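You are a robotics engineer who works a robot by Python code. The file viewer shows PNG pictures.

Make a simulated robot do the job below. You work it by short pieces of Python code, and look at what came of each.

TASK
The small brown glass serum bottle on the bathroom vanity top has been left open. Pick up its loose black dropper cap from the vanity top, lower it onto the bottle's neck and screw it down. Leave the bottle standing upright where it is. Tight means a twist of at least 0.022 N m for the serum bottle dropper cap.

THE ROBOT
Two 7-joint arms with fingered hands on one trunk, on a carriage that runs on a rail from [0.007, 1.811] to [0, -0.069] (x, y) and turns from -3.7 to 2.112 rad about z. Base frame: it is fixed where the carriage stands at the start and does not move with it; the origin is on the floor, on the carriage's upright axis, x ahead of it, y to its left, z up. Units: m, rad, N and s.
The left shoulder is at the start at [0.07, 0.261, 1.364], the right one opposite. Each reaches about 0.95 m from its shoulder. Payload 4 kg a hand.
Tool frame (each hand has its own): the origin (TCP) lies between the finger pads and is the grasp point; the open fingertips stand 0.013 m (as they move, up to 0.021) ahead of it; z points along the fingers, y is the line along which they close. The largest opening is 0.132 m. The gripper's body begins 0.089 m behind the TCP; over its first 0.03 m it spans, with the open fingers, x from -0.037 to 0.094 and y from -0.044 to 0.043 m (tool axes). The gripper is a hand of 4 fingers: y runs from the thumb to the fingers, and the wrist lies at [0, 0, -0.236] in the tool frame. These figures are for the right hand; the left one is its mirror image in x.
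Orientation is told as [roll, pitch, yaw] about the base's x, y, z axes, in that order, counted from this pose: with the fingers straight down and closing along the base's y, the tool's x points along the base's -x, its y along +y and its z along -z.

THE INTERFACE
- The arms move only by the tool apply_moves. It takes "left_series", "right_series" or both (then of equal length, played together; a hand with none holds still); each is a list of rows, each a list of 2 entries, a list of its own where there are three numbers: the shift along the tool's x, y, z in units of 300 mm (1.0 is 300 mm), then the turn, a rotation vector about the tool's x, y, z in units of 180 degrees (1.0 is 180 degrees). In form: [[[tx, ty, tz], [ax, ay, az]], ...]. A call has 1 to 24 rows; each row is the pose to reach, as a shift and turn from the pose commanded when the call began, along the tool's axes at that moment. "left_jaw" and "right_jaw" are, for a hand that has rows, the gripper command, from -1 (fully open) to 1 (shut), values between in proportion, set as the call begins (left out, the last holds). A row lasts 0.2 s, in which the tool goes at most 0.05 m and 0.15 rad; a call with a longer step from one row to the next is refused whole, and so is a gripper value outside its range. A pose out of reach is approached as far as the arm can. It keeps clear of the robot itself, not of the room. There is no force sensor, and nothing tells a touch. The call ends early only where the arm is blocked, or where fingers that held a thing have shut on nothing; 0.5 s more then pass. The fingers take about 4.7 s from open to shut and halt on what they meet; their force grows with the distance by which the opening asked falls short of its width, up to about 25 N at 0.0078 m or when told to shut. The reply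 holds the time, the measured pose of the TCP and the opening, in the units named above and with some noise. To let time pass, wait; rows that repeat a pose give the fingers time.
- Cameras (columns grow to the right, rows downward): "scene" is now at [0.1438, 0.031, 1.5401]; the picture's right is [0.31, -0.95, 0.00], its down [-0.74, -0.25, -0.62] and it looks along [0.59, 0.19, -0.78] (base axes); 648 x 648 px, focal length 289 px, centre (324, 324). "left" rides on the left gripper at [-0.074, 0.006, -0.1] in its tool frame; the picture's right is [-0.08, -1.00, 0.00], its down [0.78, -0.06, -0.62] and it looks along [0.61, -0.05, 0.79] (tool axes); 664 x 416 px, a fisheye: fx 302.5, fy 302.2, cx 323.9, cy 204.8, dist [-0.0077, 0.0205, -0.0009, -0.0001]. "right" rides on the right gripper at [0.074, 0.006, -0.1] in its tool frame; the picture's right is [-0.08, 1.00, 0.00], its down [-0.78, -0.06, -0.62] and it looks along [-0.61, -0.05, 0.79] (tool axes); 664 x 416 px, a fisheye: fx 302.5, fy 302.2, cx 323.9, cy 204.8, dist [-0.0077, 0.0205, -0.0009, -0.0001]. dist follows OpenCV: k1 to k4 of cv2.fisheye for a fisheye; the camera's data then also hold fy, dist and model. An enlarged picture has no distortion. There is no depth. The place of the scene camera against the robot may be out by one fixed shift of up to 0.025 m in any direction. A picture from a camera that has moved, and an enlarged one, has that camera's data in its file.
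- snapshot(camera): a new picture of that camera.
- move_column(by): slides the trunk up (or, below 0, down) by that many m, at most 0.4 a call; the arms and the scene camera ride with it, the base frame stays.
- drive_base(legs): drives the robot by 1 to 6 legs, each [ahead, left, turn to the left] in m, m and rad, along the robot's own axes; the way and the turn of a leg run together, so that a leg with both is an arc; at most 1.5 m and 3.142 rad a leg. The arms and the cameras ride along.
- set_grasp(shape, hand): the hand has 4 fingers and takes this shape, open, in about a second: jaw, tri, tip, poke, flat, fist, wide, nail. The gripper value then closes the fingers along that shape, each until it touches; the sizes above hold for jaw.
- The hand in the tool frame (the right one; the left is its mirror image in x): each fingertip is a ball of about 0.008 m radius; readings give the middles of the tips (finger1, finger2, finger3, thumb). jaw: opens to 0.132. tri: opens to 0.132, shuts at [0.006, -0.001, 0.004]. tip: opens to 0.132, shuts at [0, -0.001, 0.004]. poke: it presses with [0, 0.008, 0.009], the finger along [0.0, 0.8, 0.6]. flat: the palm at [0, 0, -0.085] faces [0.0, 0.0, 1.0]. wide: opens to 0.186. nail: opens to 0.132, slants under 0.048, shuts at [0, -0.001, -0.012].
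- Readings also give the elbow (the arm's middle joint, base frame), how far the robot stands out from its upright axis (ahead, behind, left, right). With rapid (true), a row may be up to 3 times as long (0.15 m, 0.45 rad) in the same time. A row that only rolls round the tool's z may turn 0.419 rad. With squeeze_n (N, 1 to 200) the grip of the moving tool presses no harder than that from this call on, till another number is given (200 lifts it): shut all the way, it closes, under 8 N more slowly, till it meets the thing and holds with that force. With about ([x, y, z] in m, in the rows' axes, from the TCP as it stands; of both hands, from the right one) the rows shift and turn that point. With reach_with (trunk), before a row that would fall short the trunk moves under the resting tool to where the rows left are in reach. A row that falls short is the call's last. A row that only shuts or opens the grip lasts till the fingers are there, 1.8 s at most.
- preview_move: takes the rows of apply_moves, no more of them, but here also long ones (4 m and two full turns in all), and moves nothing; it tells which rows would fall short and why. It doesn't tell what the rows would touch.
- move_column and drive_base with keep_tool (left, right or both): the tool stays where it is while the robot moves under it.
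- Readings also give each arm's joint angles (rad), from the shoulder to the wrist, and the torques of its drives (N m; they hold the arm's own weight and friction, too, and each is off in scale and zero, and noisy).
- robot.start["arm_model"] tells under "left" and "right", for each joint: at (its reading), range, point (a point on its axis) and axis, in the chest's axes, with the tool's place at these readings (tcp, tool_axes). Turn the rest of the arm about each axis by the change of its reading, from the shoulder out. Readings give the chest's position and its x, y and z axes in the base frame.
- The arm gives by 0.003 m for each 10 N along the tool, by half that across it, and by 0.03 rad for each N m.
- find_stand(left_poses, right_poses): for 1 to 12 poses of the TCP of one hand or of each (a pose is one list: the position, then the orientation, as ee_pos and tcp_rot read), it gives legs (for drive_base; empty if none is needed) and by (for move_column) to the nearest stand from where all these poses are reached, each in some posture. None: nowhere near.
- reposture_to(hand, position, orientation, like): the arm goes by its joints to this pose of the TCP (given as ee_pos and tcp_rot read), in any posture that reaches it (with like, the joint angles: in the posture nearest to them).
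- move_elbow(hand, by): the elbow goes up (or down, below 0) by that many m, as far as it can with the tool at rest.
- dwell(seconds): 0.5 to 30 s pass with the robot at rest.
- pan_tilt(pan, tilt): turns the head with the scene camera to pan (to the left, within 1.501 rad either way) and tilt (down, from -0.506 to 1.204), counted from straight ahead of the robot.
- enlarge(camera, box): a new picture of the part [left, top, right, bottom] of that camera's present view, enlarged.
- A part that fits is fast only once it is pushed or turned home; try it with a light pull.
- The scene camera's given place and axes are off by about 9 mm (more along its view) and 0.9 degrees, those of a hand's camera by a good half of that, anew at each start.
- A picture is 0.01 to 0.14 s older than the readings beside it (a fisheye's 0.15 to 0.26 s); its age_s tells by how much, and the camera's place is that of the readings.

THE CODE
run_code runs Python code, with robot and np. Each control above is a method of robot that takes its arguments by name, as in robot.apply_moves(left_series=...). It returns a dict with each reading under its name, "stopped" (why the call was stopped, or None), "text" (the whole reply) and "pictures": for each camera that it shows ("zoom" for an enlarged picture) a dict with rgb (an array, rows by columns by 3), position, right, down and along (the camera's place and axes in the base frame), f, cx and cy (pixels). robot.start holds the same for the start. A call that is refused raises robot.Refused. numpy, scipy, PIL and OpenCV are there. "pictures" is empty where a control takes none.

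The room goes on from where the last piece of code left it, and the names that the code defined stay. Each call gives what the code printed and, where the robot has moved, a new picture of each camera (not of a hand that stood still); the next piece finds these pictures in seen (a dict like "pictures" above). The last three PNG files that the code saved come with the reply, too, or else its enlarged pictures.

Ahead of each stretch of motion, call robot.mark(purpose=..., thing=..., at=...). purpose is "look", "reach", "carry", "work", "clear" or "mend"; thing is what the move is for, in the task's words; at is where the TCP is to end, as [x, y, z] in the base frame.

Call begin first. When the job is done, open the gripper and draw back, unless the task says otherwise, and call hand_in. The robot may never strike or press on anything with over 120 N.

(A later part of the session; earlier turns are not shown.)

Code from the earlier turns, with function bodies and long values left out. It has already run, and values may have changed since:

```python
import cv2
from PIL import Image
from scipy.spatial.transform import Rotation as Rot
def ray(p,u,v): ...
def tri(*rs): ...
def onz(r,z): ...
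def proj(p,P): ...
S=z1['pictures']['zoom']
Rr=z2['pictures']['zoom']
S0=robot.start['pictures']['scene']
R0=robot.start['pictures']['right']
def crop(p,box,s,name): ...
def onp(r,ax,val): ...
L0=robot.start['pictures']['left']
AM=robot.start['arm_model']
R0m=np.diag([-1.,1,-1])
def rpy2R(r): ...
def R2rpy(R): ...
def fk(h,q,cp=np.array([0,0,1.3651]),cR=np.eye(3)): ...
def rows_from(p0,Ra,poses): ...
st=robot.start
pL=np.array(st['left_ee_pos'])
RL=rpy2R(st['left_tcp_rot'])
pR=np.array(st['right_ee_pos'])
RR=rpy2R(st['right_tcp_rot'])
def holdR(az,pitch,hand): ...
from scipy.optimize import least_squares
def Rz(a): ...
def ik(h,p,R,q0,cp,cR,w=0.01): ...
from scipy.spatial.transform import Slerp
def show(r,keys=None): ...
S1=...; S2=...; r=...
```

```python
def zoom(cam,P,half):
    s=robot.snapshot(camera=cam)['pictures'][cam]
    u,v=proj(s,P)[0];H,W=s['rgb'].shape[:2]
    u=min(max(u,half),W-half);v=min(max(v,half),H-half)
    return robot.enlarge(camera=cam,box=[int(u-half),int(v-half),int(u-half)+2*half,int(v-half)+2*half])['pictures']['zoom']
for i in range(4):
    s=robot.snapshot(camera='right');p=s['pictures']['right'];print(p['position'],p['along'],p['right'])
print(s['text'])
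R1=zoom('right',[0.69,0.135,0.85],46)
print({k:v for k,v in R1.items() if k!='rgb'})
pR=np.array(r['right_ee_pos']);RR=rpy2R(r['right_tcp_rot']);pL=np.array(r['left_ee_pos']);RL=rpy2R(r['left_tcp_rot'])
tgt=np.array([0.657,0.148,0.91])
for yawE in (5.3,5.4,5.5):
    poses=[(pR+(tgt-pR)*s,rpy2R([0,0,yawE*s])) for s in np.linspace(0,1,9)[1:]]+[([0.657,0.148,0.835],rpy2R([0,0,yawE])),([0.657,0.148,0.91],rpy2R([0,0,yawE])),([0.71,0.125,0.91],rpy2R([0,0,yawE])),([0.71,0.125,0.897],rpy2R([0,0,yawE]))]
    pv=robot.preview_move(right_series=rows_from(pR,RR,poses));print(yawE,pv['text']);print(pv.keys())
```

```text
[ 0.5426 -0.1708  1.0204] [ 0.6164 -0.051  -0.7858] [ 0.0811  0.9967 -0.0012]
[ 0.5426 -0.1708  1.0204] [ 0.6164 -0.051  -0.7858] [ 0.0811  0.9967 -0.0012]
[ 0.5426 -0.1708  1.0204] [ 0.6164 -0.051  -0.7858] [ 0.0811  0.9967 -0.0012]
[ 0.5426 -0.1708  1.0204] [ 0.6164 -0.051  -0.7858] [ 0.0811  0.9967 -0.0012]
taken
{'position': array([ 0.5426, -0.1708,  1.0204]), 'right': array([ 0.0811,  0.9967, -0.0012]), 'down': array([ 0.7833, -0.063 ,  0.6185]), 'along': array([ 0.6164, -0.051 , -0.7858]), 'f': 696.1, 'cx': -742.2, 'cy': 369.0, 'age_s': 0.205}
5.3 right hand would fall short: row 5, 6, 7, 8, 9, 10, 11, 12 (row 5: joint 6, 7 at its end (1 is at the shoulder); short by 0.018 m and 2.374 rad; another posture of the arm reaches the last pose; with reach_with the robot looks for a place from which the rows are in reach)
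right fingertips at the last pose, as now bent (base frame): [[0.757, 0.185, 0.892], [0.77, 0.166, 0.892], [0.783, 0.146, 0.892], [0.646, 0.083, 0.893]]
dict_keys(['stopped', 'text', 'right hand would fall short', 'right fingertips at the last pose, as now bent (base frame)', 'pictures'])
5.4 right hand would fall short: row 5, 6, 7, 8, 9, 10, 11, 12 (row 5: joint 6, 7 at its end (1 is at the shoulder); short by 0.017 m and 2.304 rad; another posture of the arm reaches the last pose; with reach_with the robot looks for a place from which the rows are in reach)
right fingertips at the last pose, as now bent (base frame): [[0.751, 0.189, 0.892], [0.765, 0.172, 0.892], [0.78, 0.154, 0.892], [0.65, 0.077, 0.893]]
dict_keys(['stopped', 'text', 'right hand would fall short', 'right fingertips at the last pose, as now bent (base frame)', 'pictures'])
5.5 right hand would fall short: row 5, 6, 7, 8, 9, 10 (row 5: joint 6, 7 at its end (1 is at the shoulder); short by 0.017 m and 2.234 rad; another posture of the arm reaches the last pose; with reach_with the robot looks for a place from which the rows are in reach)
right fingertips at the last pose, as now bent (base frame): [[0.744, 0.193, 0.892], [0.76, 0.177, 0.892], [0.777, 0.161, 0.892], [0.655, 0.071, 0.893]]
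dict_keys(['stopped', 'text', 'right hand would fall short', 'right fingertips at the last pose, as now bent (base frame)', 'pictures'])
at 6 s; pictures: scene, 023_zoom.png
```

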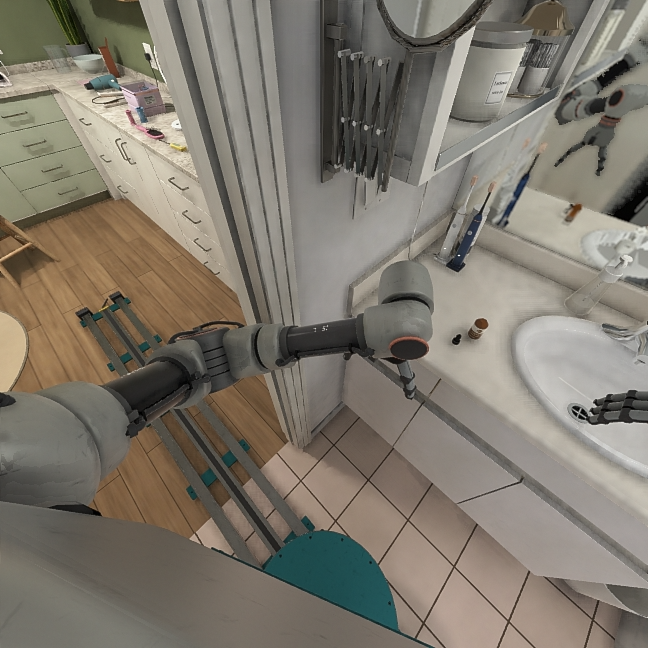

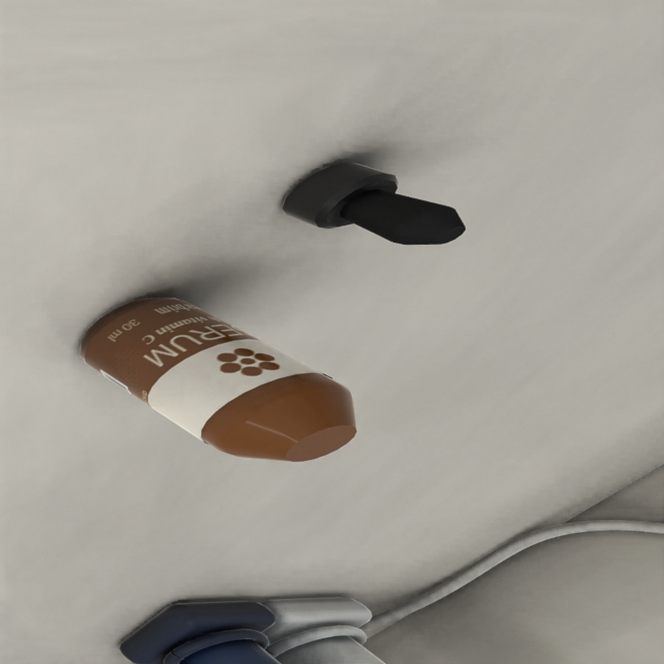

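```python
def rows_from(p0,Ra,poses):
    out=[];prev=np.zeros(3)
    for p,R in poses:
        v=Rot.from_matrix(Ra.T@R).as_rotvec();n=np.linalg.norm(v)
        if n>1e-9:
            c=[v/n*(n+2*np.pi*k) for k in(-1,0,1)];v=min(c,key=lambda x:np.linalg.norm(x-prev))
        prev=v
        out.append([[round(float(x),6) for x in Ra.T@(np.array(p)-p0)/0.3],[round(float(x),6) for x in v/np.pi]])
    return out
for yawE in (5.3,5.4,5.5):
    poses=[(pR+(tgt-pR)*s,RR@Rz(-yawE*s)) for s in np.linspace(0,1,9)[1:]]+[(P,RR@Rz(-yawE)) for P in([0.657,0.148,0.835],[0.657,0.148,0.91],[0.71,0.125,0.91],[0.71,0.125,0.897])]
    pv=robot.preview_move(right_series=rows_from(pR,RR,poses));print(yawE,pv['text'])
cmd={'left':[np.array([0.419,0.2413,0.887]),RL],'right':[np.array([0.6153,-0.1773,0.92]),RR]}
log=[]
def g(w): return float(1-2*w/0.132)
def go(left=None,right=None,**kw):
    a={}
    for h,ps in(('left',left),('right',right)):
        if ps is not None: a[h+'_series']=rows_from(*cmd[h],ps)
    r=robot.apply_moves(**a,**kw)
    for h,ps in(('left',left),('right',right)):
        if ps is not None: cmd[h]=[np.array(ps[-1][0],float),ps[-1][1]]
    show(r)
    cp=np.array(r['chest position']);cR=np.array(r['chest axes']).T
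    for h in('left','right'):
        P,Rm,_,_=fk(h,r[h+'_joint angles'],cp,cR)
        print(h,'read-cmd mm',(np.array(r[h+'_ee_pos'])-cmd[h][0])*1e3,'rot',Rot.from_matrix(rpy2R(r[h+'_tcp_rot'])@cmd[h][1].T).as_rotvec(),'fk-cmd',(P-cmd[h][0])*1e3,Rot.from_matrix(Rm@cmd[h][1].T).as_rotvec())
    log.append((r,{h:[cmd[h][0].copy(),cmd[h][1].copy()] for h in cmd}))
    return r
def lin(h,P,R=None,n=5,ease=True):
    p0,Ra=cmd[h];R=Ra if R is None else R
    sl=Slerp([0,1],Rot.from_matrix([Ra,R]));ss=np.linspace(0,1,n+1)[1:]
    if ease: ss=0.5*ss+0.5*(3*ss**2-2*ss**3)
    return [(p0+(np.array(P)-p0)*s,sl(min(s,1)).as_matrix()) for s in ss]
AZ=-0.42
Rh=holdR(AZ,0.25,'left');dirh=np.array([np.cos(AZ),np.sin(AZ),0])
Pw=np.array([0.71,0.125,0.882])-0.148*dirh
print(Pw,robot.preview_move(left_series=rows_from(*cmd['left'],lin('left',Pw,Rh,8)+[([0.706,0.127,0.853],Rh)]))['text'])
n=16
Lp=lin('left',Pw,Rh,n)
p0,Ra=cmd['right'];P1=np.array([0.655,0.075,0.92])
Rp=[(p0+(P1-p0)*s,Ra@Rz(-3.2*s)) for s in np.linspace(0,1,n+1)[1:]]
robot.mark(purpose='reach',thing='serum bottle',at=[0.706,0.127,0.853])
r=robot.set_grasp(shape='tip',hand='left');show(r)
robot.mark(purpose='reach',thing='black dropper cap',at=[0.657,0.148,0.835])
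try:
    r=go(left=Lp,right=Rp,left_jaw=g(0.056),right_jaw=g(0.036))
except robot.Refused as e:
    print('REFUSED',e)
    n=22;Lp=lin('left',Pw,Rh,n);Rp=[(p0+(P1-p0)*s,Ra@Rz(-3.2*s)) for s in np.linspace(0,1,n+1)[1:]]
    r=go(left=Lp,right=Rp,left_jaw=g(0.056),right_jaw=g(0.036))
R2=zoom('right',[0.685,0.135,0.85],90)
L1=zoom('left',[0.685,0.135,0.85],75)
```

```text
5.3 every row is in reach
right fingertips at the last pose, as now bent (base frame): [[0.757, 0.184, 0.892], [0.77, 0.165, 0.892], [0.783, 0.146, 0.892], [0.646, 0.083, 0.893]]
5.4 every row is in reach
right fingertips at the last pose, as now bent (base frame): [[0.751, 0.189, 0.892], [0.766, 0.171, 0.892], [0.78, 0.153, 0.892], [0.65, 0.077, 0.893]]
5.5 every row is in reach
right fingertips at the last pose, as now bent (base frame): [[0.744, 0.193, 0.892], [0.761, 0.177, 0.892], [0.777, 0.16, 0.892], [0.655, 0.072, 0.893]]
[0.5749 0.1853 0.882 ] every row is in reach
left fingertips at the last pose, as now bent (base frame): [[0.746, 0.191, 0.874], [0.74, 0.193, 0.851], [0.735, 0.195, 0.829], [0.678, 0.056, 0.852]]
t 7.0 stopped None
left [0.4188, 0.2412, 0.8866] [0.001, -0.002, -0.009] w 0.1318 q [0.77, 0.237, -1.119, 1.957, 0.869, -1.984, 2.489] elb [0.1598, 0.4366, 1.0092]
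   tips [[-0.0234, 0.0988, -0.0083], [0.0, 0.0748, 0.0047], [0.0236, 0.0994, -0.0086], [0.0002, -0.0757, 0.0035]] tau [18.12, -2.75, 5.24, 5.29, -0.9, -0.13, 0.07]
right [0.6164, -0.1771, 0.9197] [-0.002, -0.002, -0.005] w 0.1317 q [0.841, 1.232, -0.958, 1.751, -1.808, 1.525, 2.482] elb [0.4361, -0.4583, 1.1801]
   tips [[0.0226, 0.0738, 0.0044], [-0.0002, 0.0741, 0.0058], [-0.0237, 0.0745, 0.0052], [-0.0003, -0.0755, 0.0037]] tau [10.08, 13.55, 8.95, 1.32, 0.7, 0.18, 0.09]
[0.0022, -0.0002, 0.453] [0.0005, -0.0002, 1.2642]
REFUSED row 1 steps farther than a row can; nothing moved
t 11.8 stopped None
left [0.5738, 0.1854, 0.8803] [0.01, -1.32, -0.43] w 0.0556 q [0.391, 0.283, -1.079, 1.628, -0.087, -0.3, 2.152] elb [0.053, 0.4009, 0.9345]
   tips [[-0.0223, 0.1029, -0.0117], [-0.0002, 0.0343, 0.0049], [0.0229, 0.1031, -0.0124], [-0.0005, -0.0388, 0.0037]] tau [13.78, -3.19, 3.94, 7.01, -0.98, 0.69, 0.07]
right [0.6536, 0.075, 0.9193] [0.004, -0.005, -3.086] w 0.0361 q [1.211, 0.595, -1.25, 1.288, -1.885, 1.599, -0.531] elb [0.5339, -0.2331, 1.1588]
   tips [[0.0228, 0.0261, 0.0047], [-0.0001, 0.0257, 0.0046], [-0.0227, 0.0258, 0.0052], [0.0001, -0.027, 0.0025]] tau [16.1, 3.78, 8.5, 1.77, 0.59, 0.07, 0.11]
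[0.0022, -0.0002, 0.453] [0.0005, 0.0002, 1.2642]
left read-cmd mm [-1.0628  0.0515 -1.7   ] rot [ 0.0026 -0.0003 -0.0003] fk-cmd [ 0.4789 -0.4083 -0.7691] [ 0.001  -0.0011  0.0005]
right read-cmd mm [-1.4 -0.  -0.7] rot [-0.0023  0.0068  0.0022] fk-cmd [-0.4889 -0.1986  0.2272] [-0.0032  0.0059  0.003 ]
at 12 s; pictures: scene, right, left, 036_zoom.png, 038_zoom.png
```

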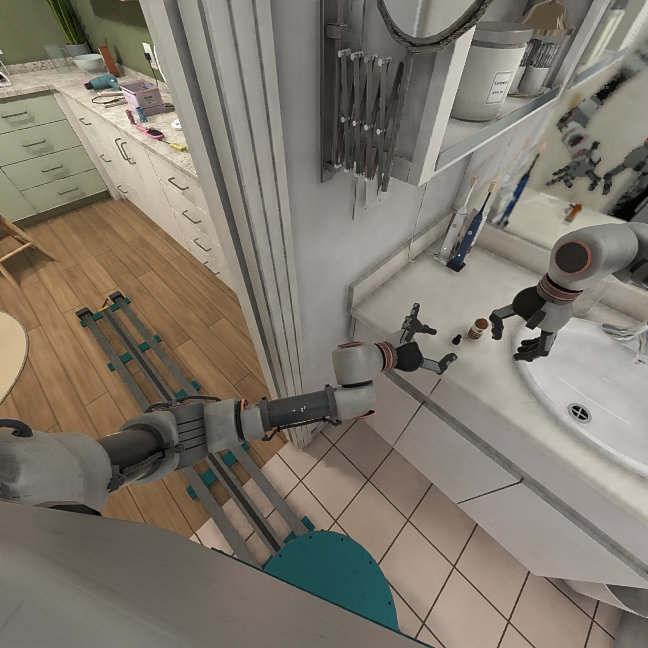

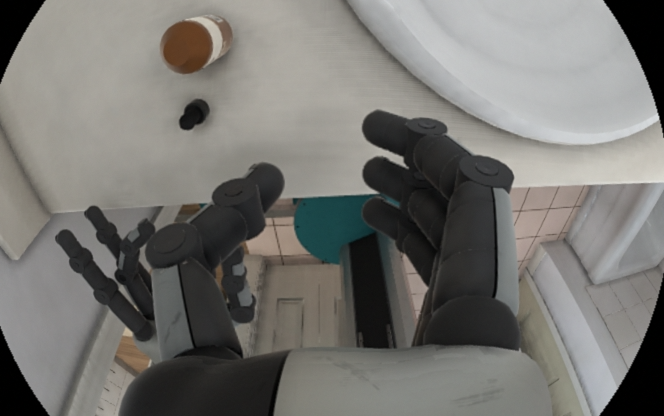

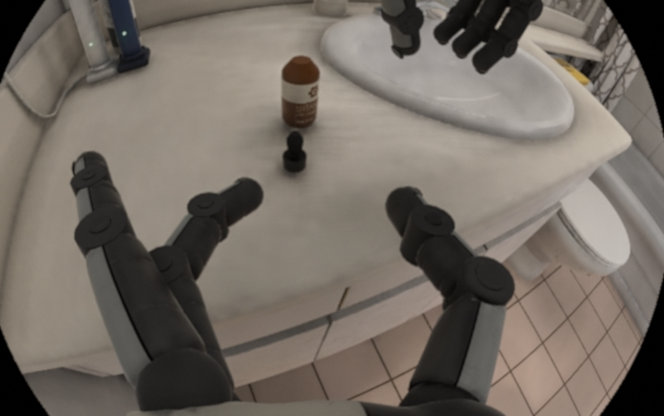

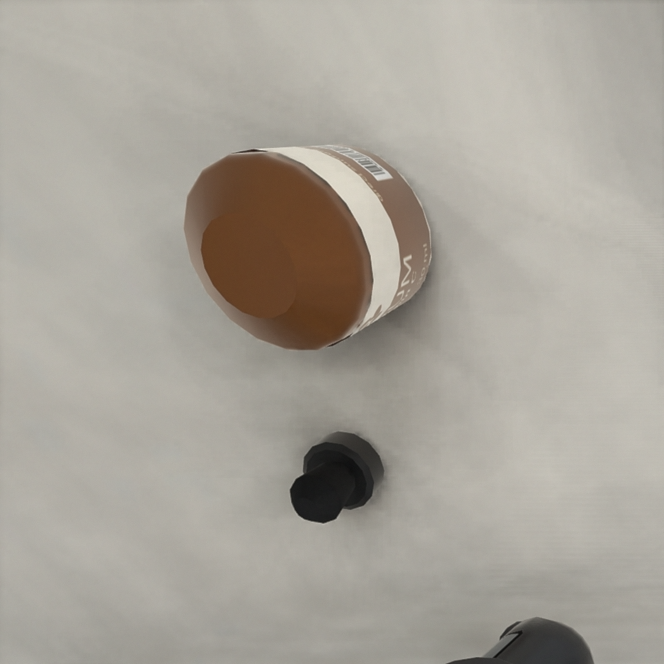

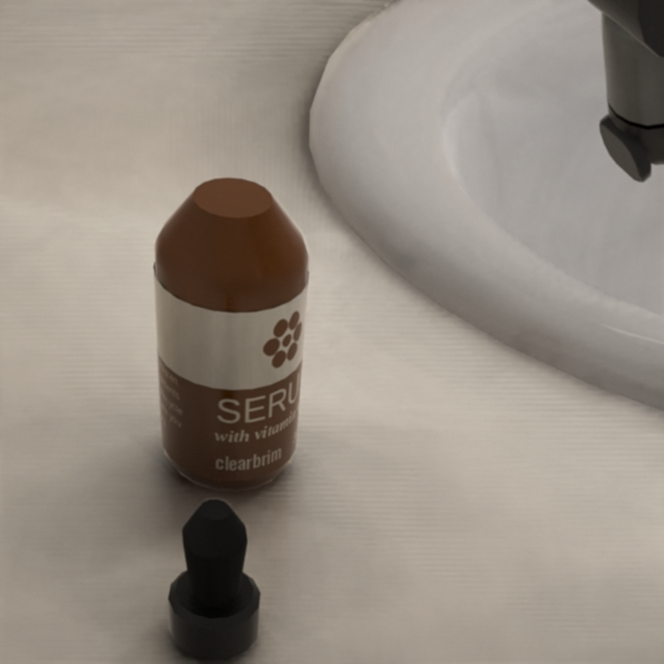

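```python
def ez(cam,u,v,half):
    return robot.enlarge(camera=cam,box=[int(u-half),int(v-half),int(u+half),int(v+half)])['pictures']['zoom']
L1=ez('left',297,115,66)
R2=ez('right',196,72,66)
RF=ez('right',335,175,95)
LF=ez('left',322,200,115)
S3=ez('scene',492,335,66)
r_stop1=r
full1={k:v for k,v in seen.items()}
for n_,p in dict(L1=L1,R2=R2,RF=RF,LF=LF,S3=S3).items(): print(n_,{k:v for k,v in p.items() if k!='rgb'})
Image.fromarray(np.hstack([L1['rgb'],R2['rgb']])).save('a.png')
Image.fromarray(np.hstack([LF['rgb'],RF['rgb']])).save('b.png')
Image.fromarray(S3['rgb']).resize((1296,1296),Image.BICUBIC).save('c.png')
```

```text
L1 {'position': array([0.5053, 0.2233, 0.9763]), 'right': array([-0.3887, -0.9185,  0.0728]), 'down': array([-0.7468,  0.2678, -0.6086]), 'along': array([ 0.5396, -0.291 , -0.7901]), 'f': 1304.8, 'cx': 467.1, 'cy': 767.0, 'age_s': 0.228}
R2 {'position': array([0.7289, 0.0743, 1.0201]), 'right': array([-0.0217, -0.9998,  0.0064]), 'down': array([-0.7846,  0.021 ,  0.6197]), 'along': array([-0.6197,  0.0083, -0.7848]), 'f': 953.3, 'cx': 862.1, 'cy': 881.5, 'age_s': 0.196}
RF {'position': array([0.7289, 0.0743, 1.0201]), 'right': array([-0.0217, -0.9998,  0.0064]), 'down': array([-0.7846,  0.021 ,  0.6197]), 'along': array([-0.6197,  0.0083, -0.7848]), 'f': 958.2, 'cx': 290.1, 'cy': 441.9, 'age_s': 0.196}
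LF {'position': array([0.5053, 0.2233, 0.9763]), 'right': array([-0.3887, -0.9185,  0.0728]), 'down': array([-0.7468,  0.2678, -0.6086]), 'along': array([ 0.5396, -0.291 , -0.7901]), 'f': 783.5, 'cx': 338.0, 'cy': 347.3, 'age_s': 0.228}
S3 {'position': array([0.1157, 0.0915, 1.4402]), 'right': array([ 0.6985, -0.7156,  0.0002]), 'down': array([-0.5613, -0.5482, -0.62  ]), 'along': array([ 0.4438,  0.433 , -0.7846]), 'f': 1419.9, 'cx': -500.7, 'cy': 270.0, 'age_s': 0.043}
at 12 s; pictures: a.png, b.png, c.png
```

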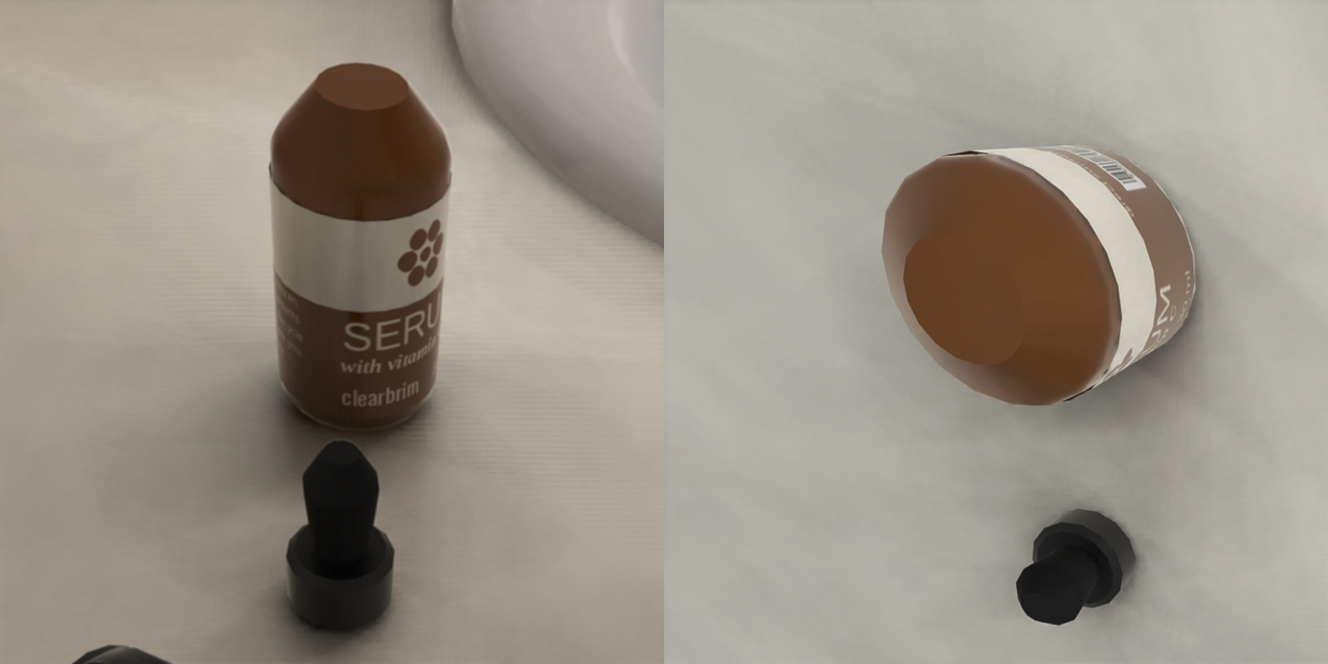

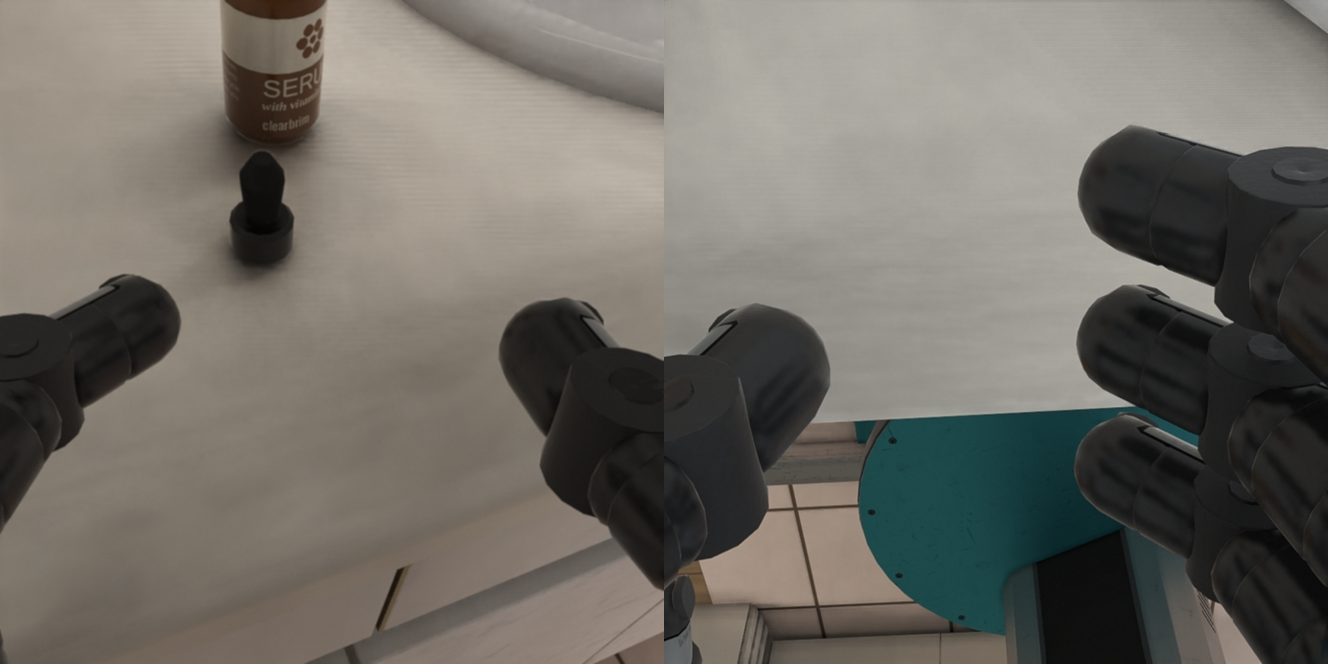

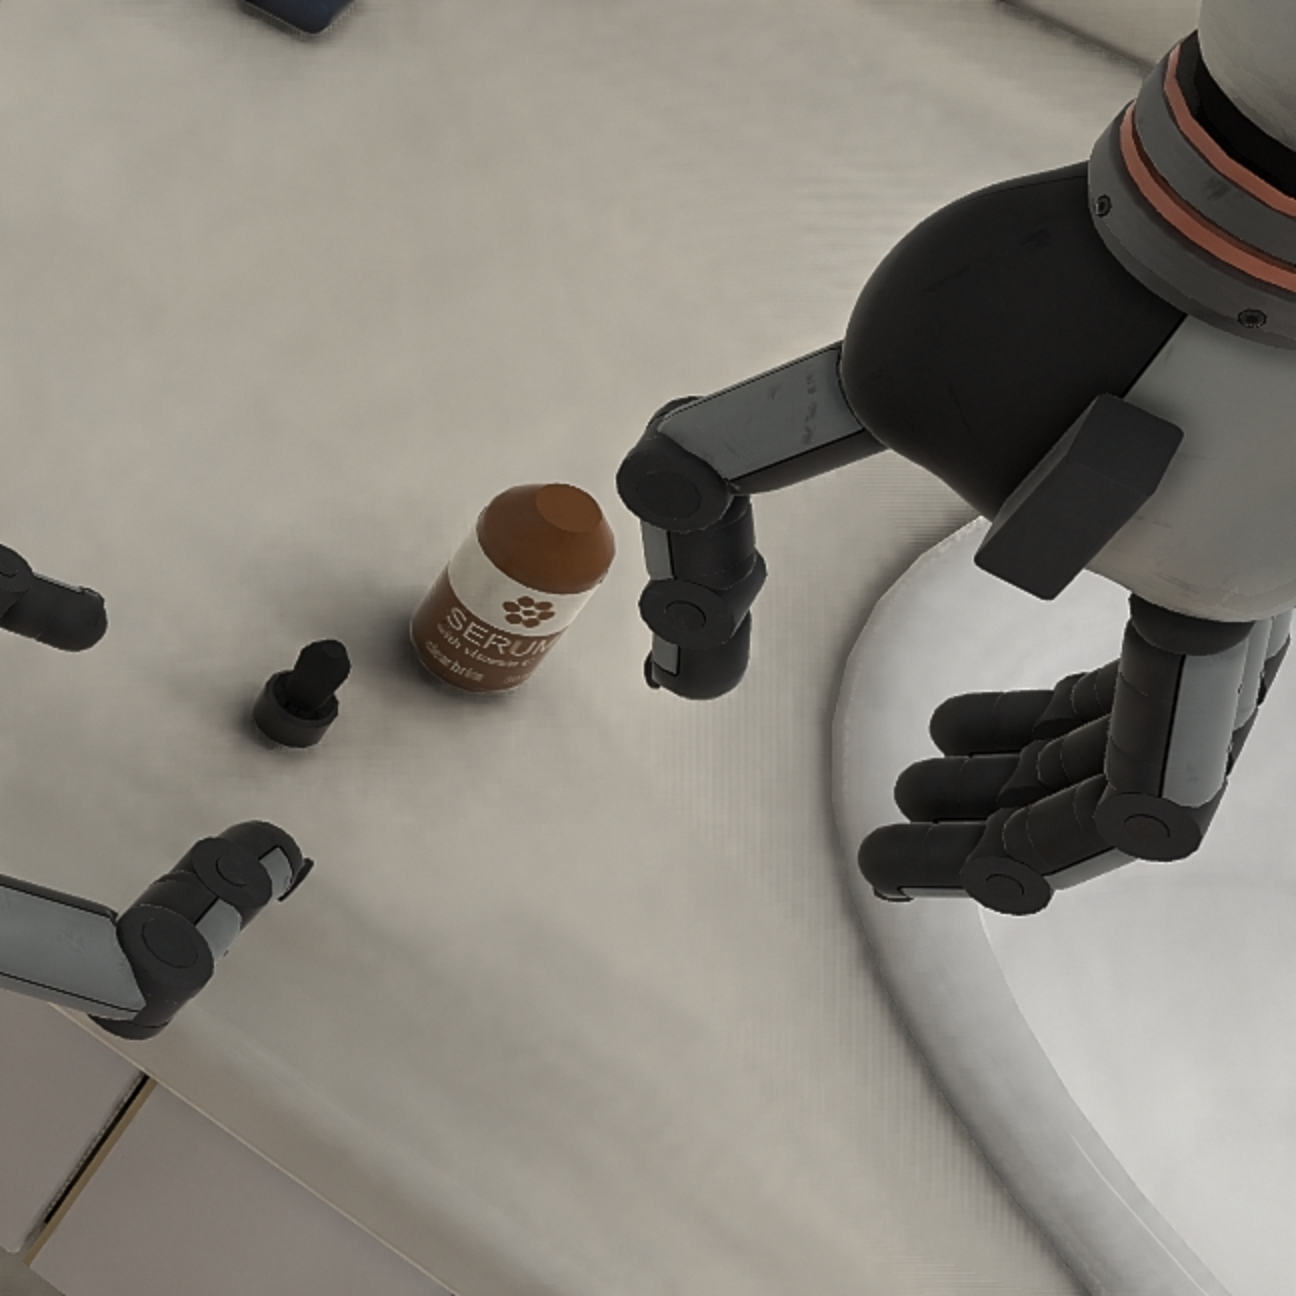

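```python
def blob(mask,seed,k=3):
    m=cv2.morphologyEx(mask.astype(np.uint8),cv2.MORPH_OPEN,np.ones((k,k),np.uint8))
    n,lab=cv2.connectedComponents(m);m=(lab==lab[seed[1],seed[0]]).astype(np.uint8)
    c=max(cv2.findContours(m,cv2.RETR_EXTERNAL,cv2.CHAIN_APPROX_NONE)[0],key=len)[:,0].astype(float)
    return c
def refine(img,c,rng=3):
    # move contour points to the strongest gradient along the normal
    from scipy.ndimage import map_coordinates,gaussian_filter,gaussian_filter1d
    gimg=gaussian_filter(img.astype(float),0.7)
    cs=gaussian_filter1d(c,2.5,axis=0,mode='wrap');t=np.roll(cs,-1,0)-np.roll(cs,1,0);t/=np.linalg.norm(t,axis=1)[:,None]+1e-9
    nrm=np.c_[t[:,1],-t[:,0]];ss=np.arange(-rng,rng+.01,0.25)
    pts=cs[:,None]+nrm[:,None]*ss[None,:,None]
    v=map_coordinates(gimg,[pts[...,1],pts[...,0]],order=3,mode='nearest');gr=np.abs(np.gradient(v,axis=1))
    return pts[np.arange(len(c)),gr.argmax(1)]
def capc(p,seed,th=62):
    im=np.array(p['rgb'],float).mean(2);return refine(im,blob(cv2.GaussianBlur(im,(0,0),0.8)<th,seed))
def botc(p,seed,th=0.42):
    im=cv2.GaussianBlur(np.array(p['rgb'],float),(0,0),0.8);sat=(im[...,0]-im[...,2])/(im[...,0]+1)
    return refine(np.array(p['rgb'],float)[...,2],blob(sat>th,seed,5),3)
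views=dict(S=(S,'scene',(272,370),(351,250)),S1=(S1,'scene',(268,355),(400,275)),S2=(S2,'scene',(262,362),(410,270)),
 Rr=(Rr,'right',(380,283),(280,480)),R1=(R1,'right',(410,222),(290,420)),R2=(R2,'right',(390,585),(330,280)),L1=(L1,'left',(340,520),(360,150)))
CC={};BC={};tiles=[]
for k,(p,cam,sc,sb) in views.items():
    CC[k]=capc(p,sc,{'L1':48,'R2':82}.get(k,68));BC[k]=botc(p,sb,{'L1':0.42}.get(k,0.3))
    im=np.array(p['rgb'],np.uint8).copy()
    for c,col in((CC[k],(0,255,0)),(BC[k],(0,255,255))):
        for x,y in c: im[int(round(y)),int(round(x))]=col
    a=np.vstack([CC[k],BC[k]]);lo=a.min(0)-15;sz=(a.max(0)+15-lo).max()
    tiles.append(np.array(Image.fromarray(im).crop((int(lo[0]),int(lo[1]),int(lo[0]+sz),int(lo[1]+sz))).resize((480,480),Image.BICUBIC)))
tiles.append(np.array(Image.fromarray(ez('scene',415,345,60)['rgb']).resize((480,480))))
Image.fromarray(np.vstack([np.hstack(tiles[:4]),np.hstack(tiles[4:])])).save('a.png')
```

```text
at 12 s; pictures: a.png
```

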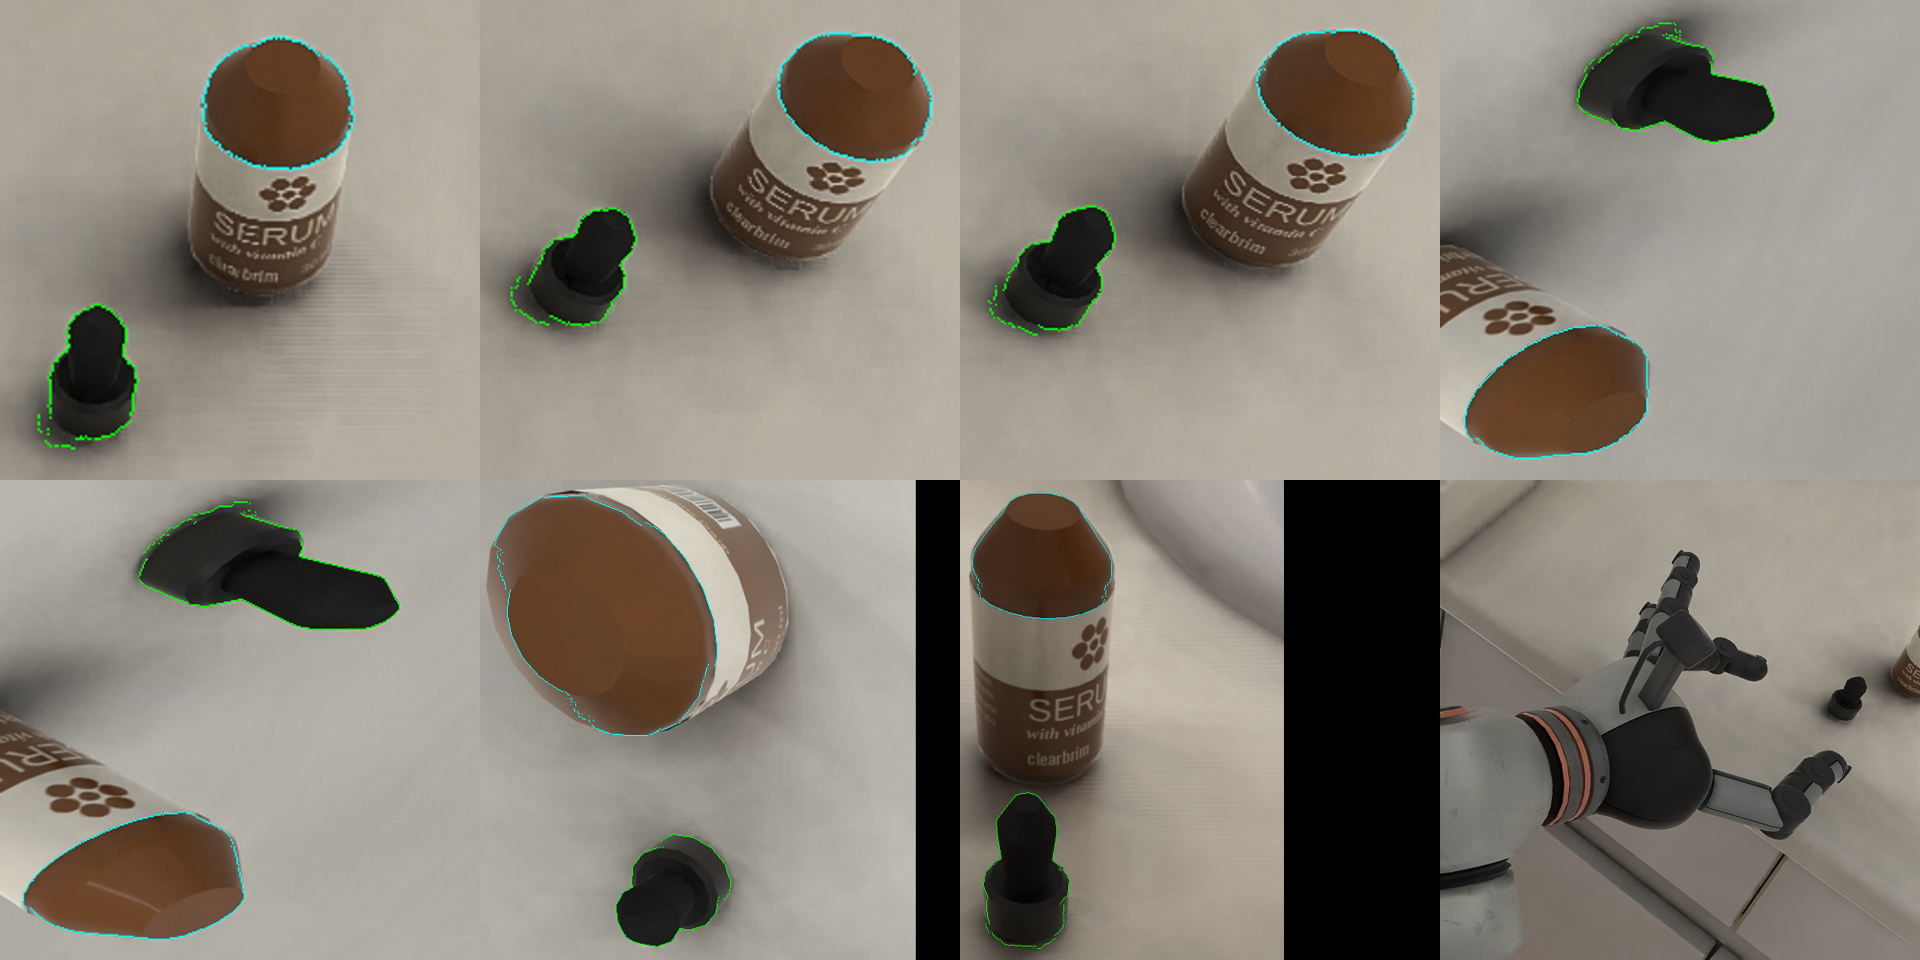

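```python
from scipy.ndimage import map_coordinates,gaussian_filter
def arc(p,u,v,rad,a0,a1,n=14,rng=0.22):
    im=gaussian_filter(np.array(p['rgb'],float).mean(2),0.7);out=[]
    for a in np.radians(np.linspace(a0,a1,n)):
        rr=np.arange(rad*(1-rng),rad*(1+rng),0.2);x=u+rr*np.cos(a);y=v+rr*np.sin(a)
        val=map_coordinates(im,[y,x],order=3,mode='nearest');i=np.gradient(val).argmax();out.append((x[i],y[i]))
    return np.array(out)
def camR(p):
    M=np.column_stack([p['right'],p['down'],p['along']]);U,_,Vt=np.linalg.svd(M);return U@Vt
# nominal camera in tool
nomR={'right':R0m.T@camR(R0)};nomt={'right':np.array([0.0737,0.0062,-0.0997]),'left':np.array([-0.0737,0.0062,-0.0997])}
a=np.array([-0.6145,-0.0478,0.7875]);rt=np.array([-0.0775,0.997,0.]);nomR['right']=camR(dict(right=rt,down=np.cross(a,rt),along=a))
a=a*[-1,1,1];rt=np.array([-0.0775,-0.997,0.]);nomR['left']=camR(dict(right=rt,down=np.cross(a,rt),along=a))
def toolpose(r,h,pic=None,verbose=True):
    cp=np.array(r['chest position']);cR=np.array(r['chest axes']).T
    P,Rm,_,_=fk(h,r[h+'_joint angles'],cp,cR)
    Ps=[np.array(r[h+'_ee_pos']),P];Rs=[rpy2R(r[h+'_tcp_rot']),Rm]
    if pic is not None:
        Rt=camR(pic)@nomR[h].T;Ps.append(np.array(pic['position'])-Rt@nomt[h]);Rs.append(Rt)
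    Pm=np.mean(Ps,0);Rmean=Rot.from_matrix(Rs).mean().as_matrix()
    if verbose: print(h,Pm,[np.round((x-Pm)*1e3,1) for x in Ps],[np.round(Rot.from_matrix(x@Rmean.T).as_rotvec()*1e3,1) for x in Rs])
    return Pm,Rmean
frames={'R0':('right',)+toolpose(st,'right',Rr),'R1':('right',np.array([0.6162,-0.1771,0.9201]),camR(R1)@nomR['right'].T),
 'R2':('right',)+toolpose(r_stop1,'right',R2),'L1':('left',)+toolpose(r_stop1,'left',L1),
 'S0':('scene',np.array(S['position']),camR(S)),'S1':('scene',np.array(S1['position']),camR(S1)),'S2':('scene',(np.array(S2['position'])+S3['position'])/2,camR(S3))}
print(S2['position'],S3['position'],camR(S2)-camR(S3))
nomR['scene']=np.eye(3);nomt['scene']=np.zeros(3)
def dirs(p,c):
    d=np.c_[(c[:,0]+0.5-p['cx'])/p['f'],(c[:,1]+0.5-p['cy'])/p['f'],np.ones(len(c))];return d/np.linalg.norm(d,axis=1)[:,None]
def sub(c,n=60): return c[np.linspace(0,len(c)-1,min(n,len(c))).astype(int)]
obs=[]
for k,fr in dict(S='S0',S1='S1',S2='S2',Rr='R0',R1='R1',R2='R2',L1='L1').items():
    obs.append((fr,'cap',dirs(views[k][0],sub(CC[k])),None));obs.append((fr,'bot',dirs(views[k][0],sub(BC[k])),None))
TR=np.array([[0.023,0.0259,0.0048],[0,0.0259,0.0048],[-0.023,0.0259,0.0048],[0,-0.0272,0.003]]);TL=np.array(r_stop1['left_fingertips']);TL[[1,3],0]=0
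tipobs=[(RF,'R2','R2',TR,0,(469,188,56,110,225)),(RF,'R2','R2',TR,1,(461,342,49,110,225)),(RF,'R2','R2',TR,2,(454,466,45,120,225)),(RF,'R2','R2',TR,3,(109,366,57,-55,35)),
(LF,'L1','L1',TL,1,(138,320,42,-50,60)),(LF,'L1','L1',TL,3,(546,350,47,150,250)),
(S3,'S2','R2',TR,3,(355,331,19,0,110)),(S3,'S2','R2',TR,0,(480,362,15,140,260)),(S3,'S2','R2',TR,1,(463.5,395,16,140,260)),(S3,'S2','R2',TR,2,(446.5,429,17,150,260)),
(S3,'S2','L1',TL,1,(38,310,15,-10,110)),(S3,'S2','L1',TL,3,(131,429,18,235,310))]
ims={}
for p,fr,hf,T,i,a in tipobs:
    c=arc(p,*a);obs.append((fr,'tip',dirs(p,c),(hf,T[i].copy(),i==3)))
    im=ims.setdefault(id(p),np.array(p['rgb'],np.uint8).copy())
    for x,y in c: cv2.circle(im,(int(round(x)),int(round(y))),1,(0,255,0),-1)
Image.fromarray(np.hstack([cv2.resize(v,(664,664)) for v in ims.values()])).save('a.png')
def prof(pts,n=14):
    z=[];rr=[]
    for (z0,r0),(z1,r1) in zip(pts[:-1],pts[1:]):
        z+=list(np.linspace(z0,z1,n));rr+=list(np.linspace(r0,r1,n))
    return np.array(z),np.array(rr)
def sil(o,d,z,rr):
    # o,d in the object's frame (axis z through origin)
    t=(z[None]-o[2])/d[:,2:3];X=o[0]+t*d[:,0:1];Y=o[1]+t*d[:,1:2];rho=np.hypot(X,Y)+1e-9
    nd=(X*d[:,0:1]+Y*d[:,1:2])/rho
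    f=(rho-rr[None])/np.sqrt(1+(nd/d[:,2:3])**2)
    return f.min(1)
PR=dict(cap=([0.657,0.148,0.82],[.05]*3),bot=([0.708,0.125,0.884],[.05]*3),
 capP=([0.0095,0.011,0.008,0.013,0.005,0.0062,0.031,0.0025,0.037],[.003]*9),botP=([0.008,0.0155,0.013,0.019],[.004]*4),tipr=([0.008,0.009],[.0005]*2),
 c_right=([0]*6,[.003]*3+[.006]*3),c_left=([0]*6,[.003]*3+[.006]*3),c_scene=([0]*6,[.012]*3+[.01]*3))
def capprof(c): return prof([(0,c[0]),(c[1],c[0]),(c[3],c[2]),(c[3],c[4]),(c[6],c[5]),(c[8],c[7])])
def botprof(b): return prof([(0,b[0]),(-b[2],b[1]),(-b[3],b[1])])
def framepose(X,fr):
    cam,P,Rm=frames[fr];e=X['f_'+fr];return P+e[:3],Rot.from_rotvec(e[3:]).as_matrix()@Rm
def camintool(X,cam):
    e=X['c_'+cam];return nomt[cam]+nomR[cam]@e[:3],nomR[cam]@Rot.from_rotvec(e[3:]).as_matrix()
def campose(X,fr):
    P,Rm=framepose(X,fr);t,Rc=camintool(X,frames[fr][0]);return P+Rm@t,Rm@Rc
def resid(X,ob,CP):
    fr,kind,d,ex=ob;o,Rc=CP[fr];d=d@Rc.T
    if kind=='cap': return sil(o-X['cap'],d,*capprof(X['capP']))
    if kind=='bot': return sil(o-X[ex or 'bot'],d,*botprof(X['botP']))
    if kind=='top': return sil(o-X[ex or 'bot'],d,np.zeros(1),X['botP'][:1])
    if kind=='held':
        P,Rm=framepose(X,ex[0]);e=X[ex[1]];Ro=Rm@Rot.from_rotvec([e[3],e[4],0]).as_matrix()@R0m;Po=P+Rm@e[:3]
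        return sil(Ro.T@(o-Po),d@Ro,*capprof(X['capP']))
    if kind=='tip':
        P,Rm=framepose(X,ex[0]);c=P+Rm@ex[1]
        return np.linalg.norm(np.cross(c-o,d),axis=1)-X['tipr'][int(ex[2])]
X={}
def solve(verbose=True):
    global X
    for fr in frames: PR.setdefault('f_'+fr,([0]*6,[.0004]*3+[.001]*3))
    keys=list(PR);idx=np.cumsum([0]+[len(PR[k][0]) for k in keys])
    m=np.concatenate([PR[k][0] for k in keys]).astype(float);sg=np.concatenate([PR[k][1] for k in keys])
    x0=(np.concatenate([X.get(k,PR[k][0]) for k in keys])-m)/sg
    def un(x): v=m+x*sg;return {k:v[idx[i]:idx[i+1]] for i,k in enumerate(keys)}
    def f(x,sc):
        Xx=un(x);CP={fr:campose(Xx,fr) for fr in frames}
        e=np.concatenate([resid(Xx,ob,CP) for ob in obs])
        e=np.sign(e)*sc*np.sqrt(np.log1p((e/sc)**2))
        return np.r_[e/0.0004,x]
    for sc in(0.003,0.0004):
        s=least_squares(f,x0,args=(sc,),max_nfev=25,diff_step=None,ftol=1e-4);x0=s.x
    X=un(s.x);sd=np.sqrt(np.diag(np.linalg.inv(s.jac.T@s.jac)))*sg
    if verbose:
        for i,k in enumerate(keys): print(k,np.round(X[k]*1e3,2),'+-',np.round(sd[idx[i]:idx[i+1]]*1e3,2))
        CP={fr:campose(X,fr) for fr in frames}
        print([(ob[0],ob[1],round(float(np.median(np.abs(resid(X,ob,CP))))*1e3,2)) for ob in obs])
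import time;t=time.time();solve();print(time.time()-t)
```

```text
right [ 0.6163 -0.1742  1.0212] [array([-0.1, -0.1, -0.3]), array([0. , 0.1, 0.2]), array([ 0. , -0. ,  0.1])] [array([1. , 0.4, 0.5]), array([-0.4,  0. , -0.9]), array([-0.6, -0.4,  0.5])]
right [0.6542 0.0752 0.9201] [array([-0.6, -0.2, -0.8]), array([ 0.3, -0.4,  0.1]), array([0.3, 0.6, 0.6])] [array([ 1. ,  0.4, -0.4]), array([ 0.1, -0.5,  0.5]), array([-1.1,  0.1, -0.1])]
left [0.5745 0.1854 0.8806] [array([-0.7, -0. , -0.3]), array([ 0.8, -0.5,  0.6]), array([-0.1,  0.5, -0.3])] [array([ 0.7,  0.6, -0.5]), array([-0.8, -0.2,  0.2]), array([ 0.1, -0.4,  0.3])]
[0.1153 0.091  1.4404] [0.1157 0.0915 1.4402] [[ 0.      0.0002  0.0002]
 [ 0.      0.0002  0.0003]
 [-0.     -0.0004  0.0003]]
cap [658.3  168.75 820.02] +- [0.39 0.35 0.47]
bot [713.42 146.3  890.61] +- [0.41 0.37 0.63]
capP [ 9.05 10.12  6.49 12.88  5.19  6.17 26.25 -3.32 41.6 ] +- [0.05 0.24 1.02 1.01 0.17 0.07 0.24 0.49 0.73]
botP [-0.43 15.61 19.73 25.25] +- [0.39 0.06 0.53 0.48]
tipr [7.52 9.53] +- [0.14 0.16]
c_right [ -1.7    6.07 -11.09  -3.44  13.44  -4.19] +- [0.28 0.28 0.44 1.7  1.46 1.4 ]
c_left [ 0.99 -4.46 -8.54 -5.11  0.7  -9.8 ] +- [0.55 0.54 0.53 3.29 3.45 2.43]
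c_scene [-18.1    2.99  11.13   6.72  -0.29 -17.85] +- [1.96 2.1  1.57 2.5  2.58 1.93]
f_R0 [-0.1  -0.11 -0.27 -1.15 -0.36  0.54] +- [0.34 0.35 0.35 0.87 0.94 0.88]
f_R1 [-0.44  0.37  0.19  0.8   0.2   0.96] +- [0.34 0.35 0.34 0.89 0.96 0.88]
f_R2 [ 0.51 -0.21 -0.18 -0.65 -0.1  -0.3 ] +- [0.32 0.33 0.33 0.97 0.98 0.96]
f_L1 [ 0.03 -0.26  0.26 -0.04  0.25  0.29] +- [0.34 0.35 0.34 0.98 0.99 0.98]
f_S0 [-0.41  0.11 -0.22  0.7   2.59  0.13] +- [0.39 0.38 0.39 0.83 0.74 0.85]
f_S1 [ 0.2   0.01  0.02 -0.07 -0.8   0.06] +- [0.38 0.38 0.39 0.79 0.69 0.82]
f_S2 [ 0.21  0.09  0.19  0.54 -1.96 -0.05] +- [0.38 0.38 0.38 0.79 0.72 0.82]
[('S0', 'cap', 0.15), ('S0', 'bot', 0.14), ('S1', 'cap', 0.14), ('S1', 'bot', 0.15), ('S2', 'cap', 0.14), ('S2', 'bot', 0.14), ('R0', 'cap', 0.24), ('R0', 'bot', 0.12), ('R1', 'cap', 0.21), ('R1', 'bot', 0.11), ('R2', 'cap', 0.14), ('R2', 'bot', 0.82), ('L1', 'cap', 0.13), ('L1', 'bot', 0.31), ('R2', 'tip', 0.14), ('R2', 'tip', 0.06), ('R2', 'tip', 0.12), ('R2', 'tip', 0.15), ('L1', 'tip', 0.35), ('L1', 'tip', 0.04), ('S2', 'tip', 0.1), ('S2', 'tip', 0.21), ('S2', 'tip', 0.03), ('S2', 'tip', 0.13), ('S2', 'tip', 0.24), ('S2', 'tip', 0.16)]
3.8548331260681152
at 12 s; pictures: a.png
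```

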